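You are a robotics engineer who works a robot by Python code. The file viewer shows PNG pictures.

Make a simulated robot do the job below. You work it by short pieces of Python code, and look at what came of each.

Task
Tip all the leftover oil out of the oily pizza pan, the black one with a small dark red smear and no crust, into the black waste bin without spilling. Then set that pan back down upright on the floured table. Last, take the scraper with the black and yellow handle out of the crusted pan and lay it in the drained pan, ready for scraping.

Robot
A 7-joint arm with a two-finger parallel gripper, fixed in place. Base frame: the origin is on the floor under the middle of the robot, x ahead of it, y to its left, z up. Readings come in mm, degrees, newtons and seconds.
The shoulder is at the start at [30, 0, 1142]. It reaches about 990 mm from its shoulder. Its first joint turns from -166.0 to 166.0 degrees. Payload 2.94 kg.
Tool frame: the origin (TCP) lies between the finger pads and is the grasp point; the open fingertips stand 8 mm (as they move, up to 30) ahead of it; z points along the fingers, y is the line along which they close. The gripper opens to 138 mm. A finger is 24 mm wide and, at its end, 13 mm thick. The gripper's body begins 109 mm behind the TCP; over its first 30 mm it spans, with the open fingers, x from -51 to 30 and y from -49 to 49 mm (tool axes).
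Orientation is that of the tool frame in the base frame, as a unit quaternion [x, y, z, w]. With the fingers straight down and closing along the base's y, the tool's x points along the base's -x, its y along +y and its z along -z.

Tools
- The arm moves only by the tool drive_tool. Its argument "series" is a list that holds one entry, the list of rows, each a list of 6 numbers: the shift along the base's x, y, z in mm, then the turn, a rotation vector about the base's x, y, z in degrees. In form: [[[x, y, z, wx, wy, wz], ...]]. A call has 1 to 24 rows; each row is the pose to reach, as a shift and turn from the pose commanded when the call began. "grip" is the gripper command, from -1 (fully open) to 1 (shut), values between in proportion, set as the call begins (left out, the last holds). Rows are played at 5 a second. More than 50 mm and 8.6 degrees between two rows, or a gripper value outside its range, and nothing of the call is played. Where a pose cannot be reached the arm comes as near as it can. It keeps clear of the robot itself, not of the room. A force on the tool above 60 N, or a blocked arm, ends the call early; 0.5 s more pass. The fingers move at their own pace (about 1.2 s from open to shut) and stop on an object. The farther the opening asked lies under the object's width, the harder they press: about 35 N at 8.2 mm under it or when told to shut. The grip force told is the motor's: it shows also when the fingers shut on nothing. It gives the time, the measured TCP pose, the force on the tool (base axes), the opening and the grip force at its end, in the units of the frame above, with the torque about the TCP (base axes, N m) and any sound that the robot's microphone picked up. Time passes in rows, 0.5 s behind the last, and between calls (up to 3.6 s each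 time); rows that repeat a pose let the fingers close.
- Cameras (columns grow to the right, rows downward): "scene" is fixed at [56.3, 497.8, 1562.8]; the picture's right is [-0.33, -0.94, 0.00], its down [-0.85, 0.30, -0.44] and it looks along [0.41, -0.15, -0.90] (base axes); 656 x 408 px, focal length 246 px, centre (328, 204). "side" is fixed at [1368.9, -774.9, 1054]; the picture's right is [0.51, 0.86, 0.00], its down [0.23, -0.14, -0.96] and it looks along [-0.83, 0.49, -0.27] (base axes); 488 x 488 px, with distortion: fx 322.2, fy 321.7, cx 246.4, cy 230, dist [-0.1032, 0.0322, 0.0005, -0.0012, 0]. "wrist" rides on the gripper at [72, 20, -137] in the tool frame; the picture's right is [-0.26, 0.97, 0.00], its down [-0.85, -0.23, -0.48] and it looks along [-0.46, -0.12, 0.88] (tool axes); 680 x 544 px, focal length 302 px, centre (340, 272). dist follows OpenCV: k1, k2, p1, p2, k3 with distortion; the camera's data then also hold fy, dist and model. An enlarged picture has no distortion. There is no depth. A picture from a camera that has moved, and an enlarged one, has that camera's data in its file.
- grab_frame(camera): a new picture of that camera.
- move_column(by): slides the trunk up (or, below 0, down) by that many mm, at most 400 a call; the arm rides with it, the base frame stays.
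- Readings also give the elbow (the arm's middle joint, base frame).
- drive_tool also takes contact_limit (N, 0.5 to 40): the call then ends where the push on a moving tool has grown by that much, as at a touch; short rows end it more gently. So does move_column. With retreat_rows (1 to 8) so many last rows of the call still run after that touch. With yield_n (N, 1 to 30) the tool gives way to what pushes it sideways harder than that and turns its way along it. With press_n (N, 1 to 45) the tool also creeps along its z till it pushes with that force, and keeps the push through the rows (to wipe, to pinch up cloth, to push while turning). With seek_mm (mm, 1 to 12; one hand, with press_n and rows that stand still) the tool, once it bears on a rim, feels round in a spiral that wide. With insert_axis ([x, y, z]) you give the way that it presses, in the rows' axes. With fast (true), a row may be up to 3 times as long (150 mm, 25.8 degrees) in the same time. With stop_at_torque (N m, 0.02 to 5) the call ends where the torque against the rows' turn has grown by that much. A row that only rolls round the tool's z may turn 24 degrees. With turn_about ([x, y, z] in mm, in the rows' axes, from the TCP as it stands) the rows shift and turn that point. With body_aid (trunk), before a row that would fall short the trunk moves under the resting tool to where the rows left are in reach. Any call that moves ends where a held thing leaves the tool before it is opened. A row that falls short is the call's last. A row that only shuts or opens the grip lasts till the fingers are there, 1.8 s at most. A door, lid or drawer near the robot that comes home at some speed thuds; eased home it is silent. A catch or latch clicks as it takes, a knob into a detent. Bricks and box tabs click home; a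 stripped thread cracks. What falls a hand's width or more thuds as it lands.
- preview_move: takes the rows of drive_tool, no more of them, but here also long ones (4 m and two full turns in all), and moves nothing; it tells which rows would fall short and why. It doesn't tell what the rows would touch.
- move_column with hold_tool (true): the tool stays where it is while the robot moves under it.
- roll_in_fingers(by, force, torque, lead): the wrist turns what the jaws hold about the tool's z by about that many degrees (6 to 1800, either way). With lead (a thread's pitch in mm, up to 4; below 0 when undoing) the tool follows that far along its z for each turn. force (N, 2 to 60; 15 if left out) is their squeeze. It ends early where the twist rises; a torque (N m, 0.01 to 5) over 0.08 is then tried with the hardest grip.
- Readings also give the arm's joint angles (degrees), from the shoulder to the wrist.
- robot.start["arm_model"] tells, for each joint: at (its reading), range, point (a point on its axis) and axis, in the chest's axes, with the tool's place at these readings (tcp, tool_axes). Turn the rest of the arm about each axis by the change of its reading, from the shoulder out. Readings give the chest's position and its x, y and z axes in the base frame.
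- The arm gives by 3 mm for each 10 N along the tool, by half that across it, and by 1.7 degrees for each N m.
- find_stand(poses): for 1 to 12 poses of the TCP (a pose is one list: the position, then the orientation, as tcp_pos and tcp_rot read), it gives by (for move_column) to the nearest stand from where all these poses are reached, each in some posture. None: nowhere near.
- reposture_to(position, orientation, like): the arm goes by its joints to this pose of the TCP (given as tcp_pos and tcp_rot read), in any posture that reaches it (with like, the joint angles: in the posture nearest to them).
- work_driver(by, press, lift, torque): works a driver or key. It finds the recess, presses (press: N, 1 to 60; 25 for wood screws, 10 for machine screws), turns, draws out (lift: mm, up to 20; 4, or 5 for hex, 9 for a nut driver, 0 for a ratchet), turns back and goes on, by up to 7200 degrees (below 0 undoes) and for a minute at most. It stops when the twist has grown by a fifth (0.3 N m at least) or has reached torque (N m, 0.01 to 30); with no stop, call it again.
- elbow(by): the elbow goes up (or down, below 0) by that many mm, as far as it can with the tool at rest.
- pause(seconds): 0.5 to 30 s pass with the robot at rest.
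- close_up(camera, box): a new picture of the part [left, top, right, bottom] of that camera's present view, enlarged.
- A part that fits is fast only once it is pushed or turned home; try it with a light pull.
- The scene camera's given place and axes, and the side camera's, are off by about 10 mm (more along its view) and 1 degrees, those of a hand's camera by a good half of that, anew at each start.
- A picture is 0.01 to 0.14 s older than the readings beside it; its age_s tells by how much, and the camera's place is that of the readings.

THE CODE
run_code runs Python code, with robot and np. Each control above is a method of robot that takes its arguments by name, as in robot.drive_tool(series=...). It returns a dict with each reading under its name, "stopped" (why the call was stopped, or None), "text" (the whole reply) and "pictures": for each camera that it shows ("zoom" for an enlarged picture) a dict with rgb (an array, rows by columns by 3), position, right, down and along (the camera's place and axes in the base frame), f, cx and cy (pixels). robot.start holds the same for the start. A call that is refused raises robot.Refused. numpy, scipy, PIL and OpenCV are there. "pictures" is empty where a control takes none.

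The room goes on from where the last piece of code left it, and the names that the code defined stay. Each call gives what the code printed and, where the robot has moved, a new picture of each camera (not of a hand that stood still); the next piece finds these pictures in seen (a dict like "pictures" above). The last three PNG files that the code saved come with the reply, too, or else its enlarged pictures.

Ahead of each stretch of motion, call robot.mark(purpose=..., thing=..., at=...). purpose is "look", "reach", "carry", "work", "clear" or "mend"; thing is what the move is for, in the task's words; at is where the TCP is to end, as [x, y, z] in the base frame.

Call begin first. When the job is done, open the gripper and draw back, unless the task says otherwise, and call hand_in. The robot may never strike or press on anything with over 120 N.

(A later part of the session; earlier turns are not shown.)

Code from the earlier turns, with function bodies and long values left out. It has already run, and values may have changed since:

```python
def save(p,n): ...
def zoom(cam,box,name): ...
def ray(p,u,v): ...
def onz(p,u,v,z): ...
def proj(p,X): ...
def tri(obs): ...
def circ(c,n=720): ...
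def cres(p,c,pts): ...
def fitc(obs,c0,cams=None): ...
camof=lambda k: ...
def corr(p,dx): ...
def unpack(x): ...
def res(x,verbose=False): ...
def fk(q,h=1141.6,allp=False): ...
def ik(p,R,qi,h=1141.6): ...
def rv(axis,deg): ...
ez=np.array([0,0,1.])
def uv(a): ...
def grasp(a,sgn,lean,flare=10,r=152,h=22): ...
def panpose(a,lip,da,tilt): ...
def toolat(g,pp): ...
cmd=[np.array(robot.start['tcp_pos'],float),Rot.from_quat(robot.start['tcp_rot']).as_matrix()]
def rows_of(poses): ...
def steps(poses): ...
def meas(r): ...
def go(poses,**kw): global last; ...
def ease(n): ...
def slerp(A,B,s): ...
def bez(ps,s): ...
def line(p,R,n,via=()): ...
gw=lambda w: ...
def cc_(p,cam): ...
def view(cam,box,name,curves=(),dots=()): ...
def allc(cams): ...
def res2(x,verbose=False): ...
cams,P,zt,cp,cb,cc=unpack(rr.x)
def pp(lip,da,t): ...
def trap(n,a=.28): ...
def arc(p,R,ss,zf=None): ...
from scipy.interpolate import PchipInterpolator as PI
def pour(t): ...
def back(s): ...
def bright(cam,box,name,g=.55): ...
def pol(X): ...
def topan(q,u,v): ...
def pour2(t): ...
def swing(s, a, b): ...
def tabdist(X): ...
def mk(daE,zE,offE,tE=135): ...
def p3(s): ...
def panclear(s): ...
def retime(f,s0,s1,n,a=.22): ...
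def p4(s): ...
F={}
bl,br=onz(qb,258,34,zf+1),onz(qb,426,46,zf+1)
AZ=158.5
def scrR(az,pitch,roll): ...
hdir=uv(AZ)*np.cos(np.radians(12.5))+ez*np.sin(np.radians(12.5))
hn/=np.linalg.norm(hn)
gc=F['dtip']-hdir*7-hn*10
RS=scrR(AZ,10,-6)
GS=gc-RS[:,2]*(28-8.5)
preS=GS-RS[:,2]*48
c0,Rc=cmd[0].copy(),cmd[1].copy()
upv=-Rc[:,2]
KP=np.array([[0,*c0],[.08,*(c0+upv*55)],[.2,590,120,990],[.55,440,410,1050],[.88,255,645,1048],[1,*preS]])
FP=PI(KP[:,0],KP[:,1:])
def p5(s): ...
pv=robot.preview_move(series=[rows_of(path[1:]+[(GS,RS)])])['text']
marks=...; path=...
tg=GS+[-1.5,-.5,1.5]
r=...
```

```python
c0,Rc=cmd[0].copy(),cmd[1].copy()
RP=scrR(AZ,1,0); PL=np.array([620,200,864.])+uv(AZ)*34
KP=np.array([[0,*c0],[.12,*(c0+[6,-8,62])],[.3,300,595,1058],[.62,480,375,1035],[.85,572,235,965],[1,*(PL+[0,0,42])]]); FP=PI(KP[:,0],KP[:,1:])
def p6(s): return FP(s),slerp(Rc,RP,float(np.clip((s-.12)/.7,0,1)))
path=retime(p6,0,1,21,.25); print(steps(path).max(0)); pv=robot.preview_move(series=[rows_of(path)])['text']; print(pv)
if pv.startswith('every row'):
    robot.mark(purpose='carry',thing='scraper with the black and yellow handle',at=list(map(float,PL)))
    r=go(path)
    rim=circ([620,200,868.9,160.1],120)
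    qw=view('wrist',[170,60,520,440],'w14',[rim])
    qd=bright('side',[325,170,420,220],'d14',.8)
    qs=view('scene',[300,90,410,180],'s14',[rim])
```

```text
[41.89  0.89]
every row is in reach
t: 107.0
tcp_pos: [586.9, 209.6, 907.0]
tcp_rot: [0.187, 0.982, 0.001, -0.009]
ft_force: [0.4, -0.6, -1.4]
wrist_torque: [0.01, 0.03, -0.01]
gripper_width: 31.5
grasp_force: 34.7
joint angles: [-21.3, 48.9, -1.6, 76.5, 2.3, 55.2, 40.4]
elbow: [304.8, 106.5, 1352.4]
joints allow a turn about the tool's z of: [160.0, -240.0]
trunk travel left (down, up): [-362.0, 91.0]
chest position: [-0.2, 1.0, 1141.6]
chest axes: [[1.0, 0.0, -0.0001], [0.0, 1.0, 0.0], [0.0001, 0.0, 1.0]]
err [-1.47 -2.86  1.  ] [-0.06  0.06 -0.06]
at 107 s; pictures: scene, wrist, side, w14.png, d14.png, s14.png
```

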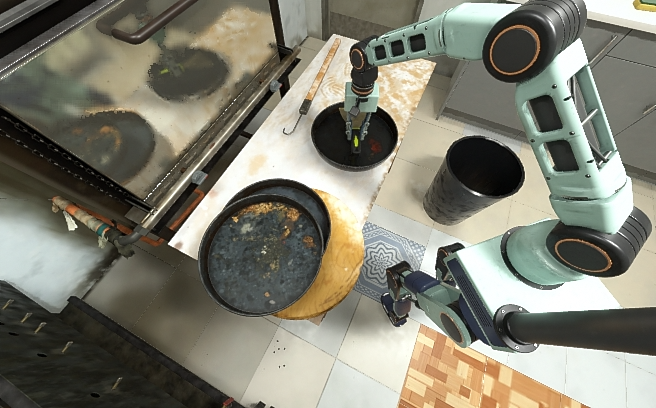

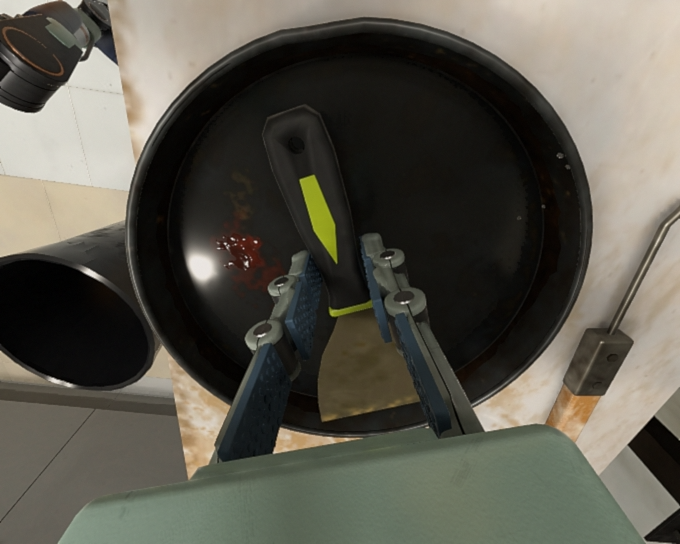

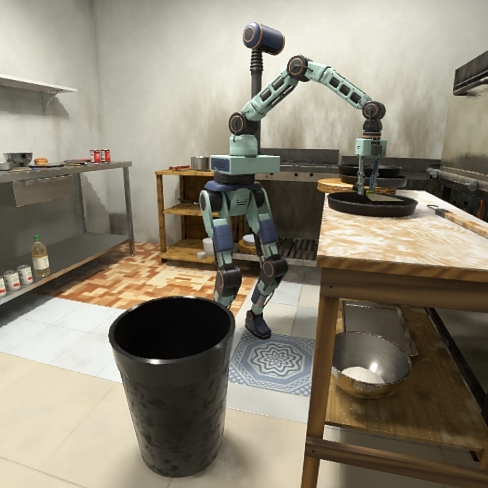

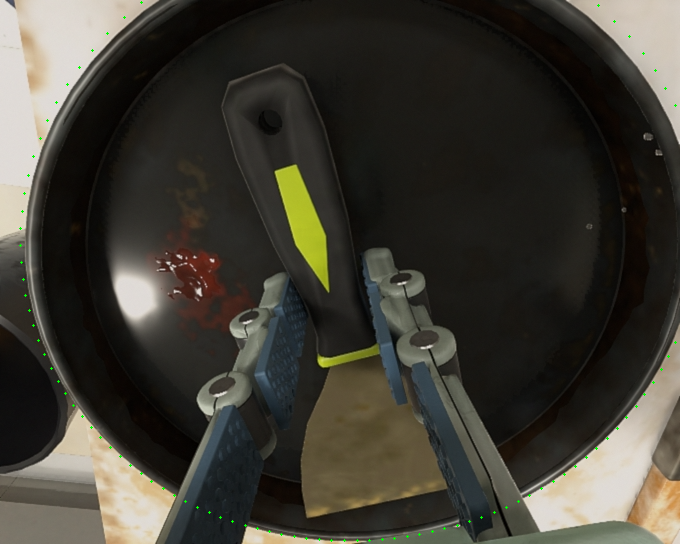

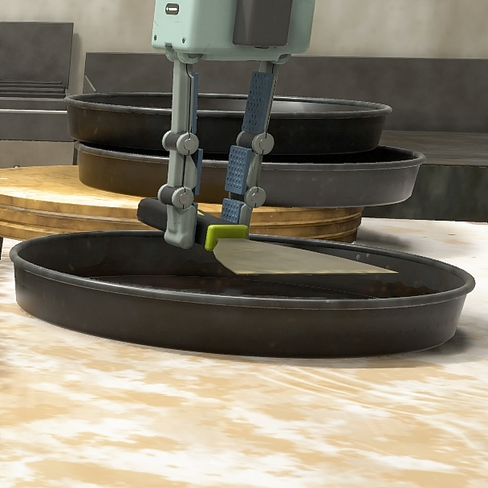

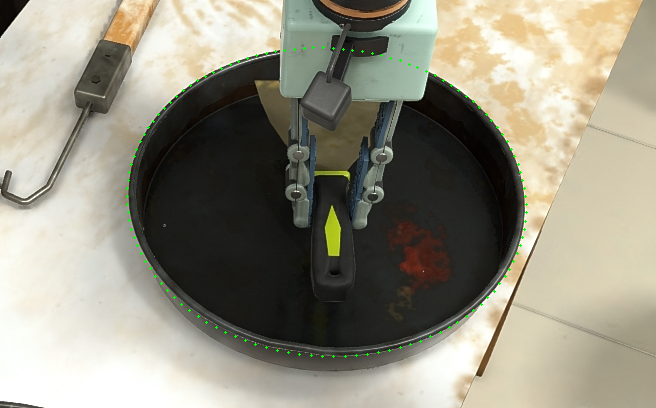

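```python
pcn=np.array([623,200.5,834])
a1=tri([(qw,306,517),(qd,238,274)]); a2=tri([(qs,254,81),(qd,398,273)]); a3=tri([(qw,256,72),(qs,332,292)]); a4=tri([(qw,328,292),(qs,332,205)])
rs=[]
for a in(a1,a2,a3,a4): rs.append(np.linalg.norm((a[0]-pcn)[:2])); print(a,rs[-1])
```

```text
(array([697.48, 105.02, 881.57]), [array([0.9, 0.3]), array([-0.9,  0.2])]) 121.09605389270922
(array([739.52, 216.98, 880.83]), [array([0.6, 0.5]), array([ 1. , -0.3])]) 117.6778439961516
(array([505.06, 242.41, 896.9 ]), [array([ 2.2, -0.9]), array([ 1.1, -0.1])]) 125.16381145707302
(array([579.29, 213.26, 899.76]), [array([ 0.6, -0.3]), array([ 0.4, -0.1])]) 45.538441349688554
at 107 s; pictures: none, as the robot has not moved
```

```python
tg=PL-uv(AZ)*3; tg[2]=861
robot.mark(purpose='carry',thing='scraper with the black and yellow handle',at=list(map(float,tg)))
r=go(line(tg,RP,8),contact_limit=3)
qd=bright('side',[335,180,410,220],'d14',.8)
qs=view('scene',[300,90,410,180],'s14',[rim])
```

```text
t: 109.7
tcp_pos: [589.6, 211.7, 863.9]
tcp_rot: [0.187, 0.982, 0.001, -0.009]
ft_force: [0.0, 0.9, 0.0]
wrist_torque: [-0.01, -0.02, 0.01]
gripper_width: 31.5
grasp_force: 34.3
joint angles: [-21.3, 53.3, -1.5, 75.9, 2.4, 51.6, 40.4]
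elbow: [318.5, 112.4, 1326.8]
joints allow a turn about the tool's z of: [160.0, -250.0]
trunk travel left (down, up): [-362.0, 91.0]
chest position: [-0.3, 1.0, 1141.6]
chest axes: [[1.0, 0.0, 0.0], [0.0, 1.0, 0.0], [0.0, 0.0, 1.0]]
stopped in row 8: the force on the tool changed by as much as was asked; the commanded pose now lies on the row's line, as far along as the tool got
err [0. 0. 0.] [0. 0. 0.]
at 110 s; pictures: scene, wrist, side, d14.png, s14.png
```

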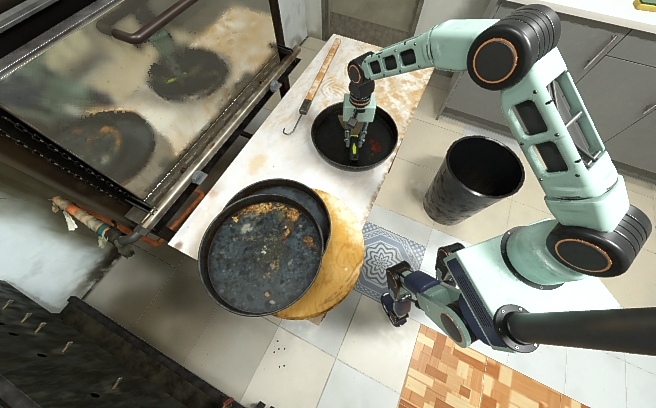

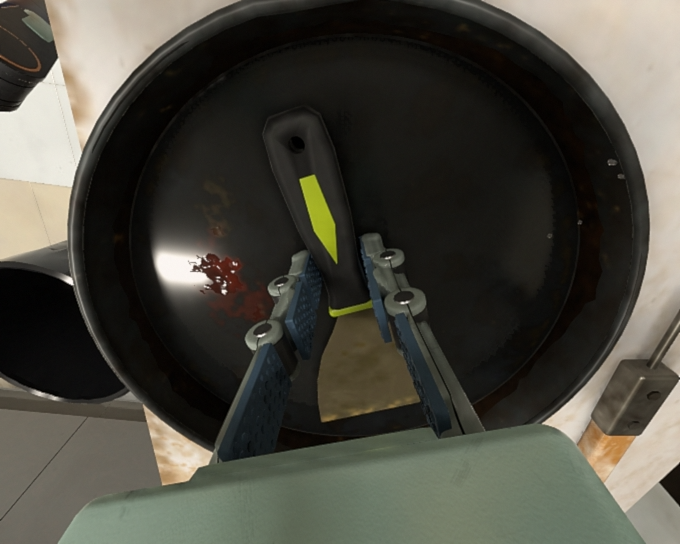

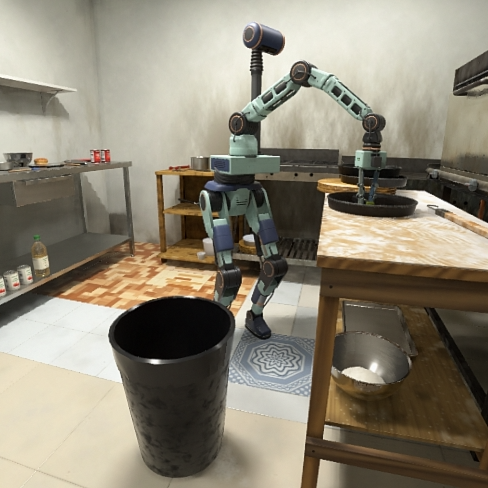

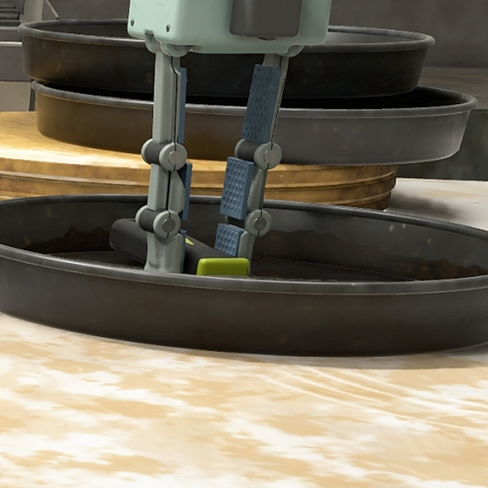

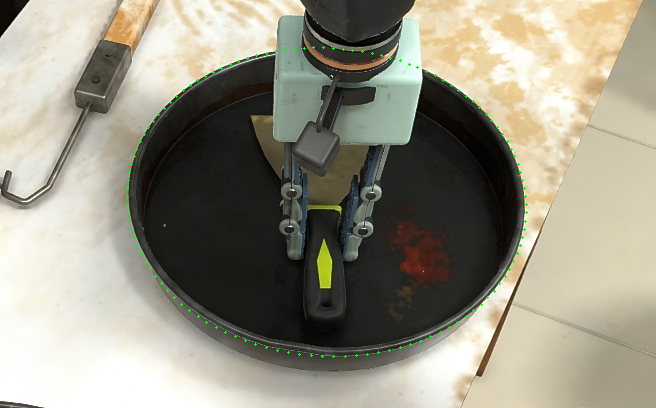

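```python
end=cmd[0]+[-60,-50,190]
path=[tuple(cmd)]*2+line(end,cmd[1],8,via=[cmd[0]+[0,0,120]]); print(steps(path).max(0))
robot.mark(purpose='clear',thing='scraper with the black and yellow handle',at=list(map(float,end)))
r=go(path,grip=-1)
view('scene',[170,20,450,335],'s15',[circ(cc,120)])
view('scene',[380,90,600,240],'s16',[circ(cb,90)])
view('side',[20,280,340,488],'d16')
```

```text
[40.05  0.  ]
t: 113.0
tcp_pos: [530.4, 161.5, 1053.0]
tcp_rot: [0.187, 0.982, 0.001, -0.008]
ft_force: [-0.3, 0.4, -0.1]
wrist_torque: [0.02, -0.03, -0.02]
gripper_width: 138.1
grasp_force: 0.0
joint angles: [-19.4, 27.7, -2.4, 87.8, 1.9, 65.2, 37.9]
elbow: [217.3, 64.1, 1441.7]
joints allow a turn about the tool's z of: [170.0, -250.0]
trunk travel left (down, up): [-362.0, 91.0]
chest position: [-0.3, 1.0, 1141.6]
chest axes: [[1.0, 0.0, 0.0], [0.0, 1.0, 0.0], [0.0, 0.0, 1.0]]
err [ 0.8 -0.2 -0.9] [-0.02 -0.11 -0.  ]
at 113 s; pictures: scene, wrist, side, s15.png, s16.png, d16.png
```

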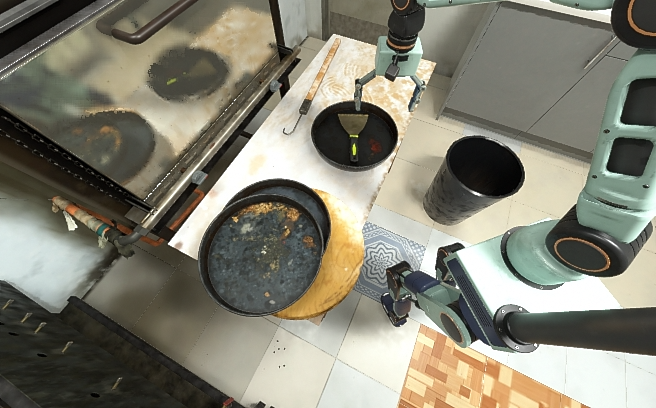

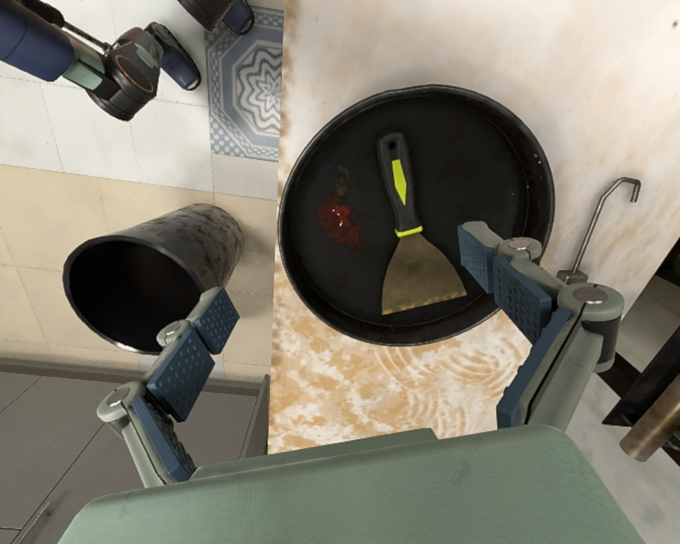

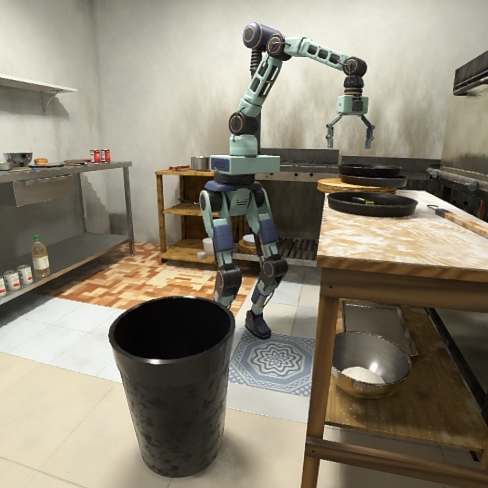

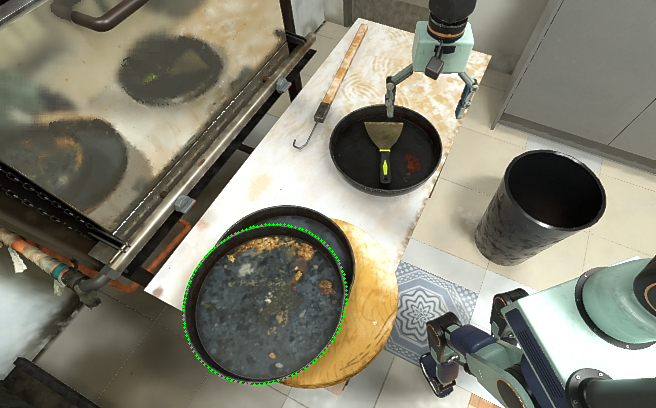

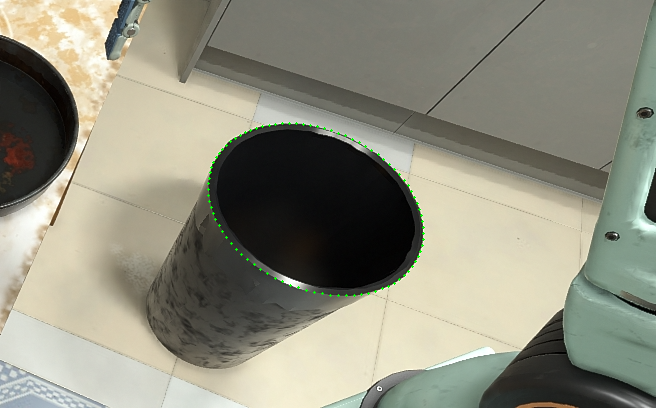

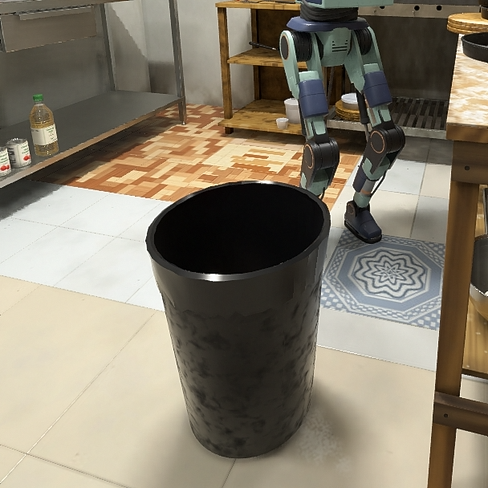

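Request:
hand_in()

```text
Handed in.
```

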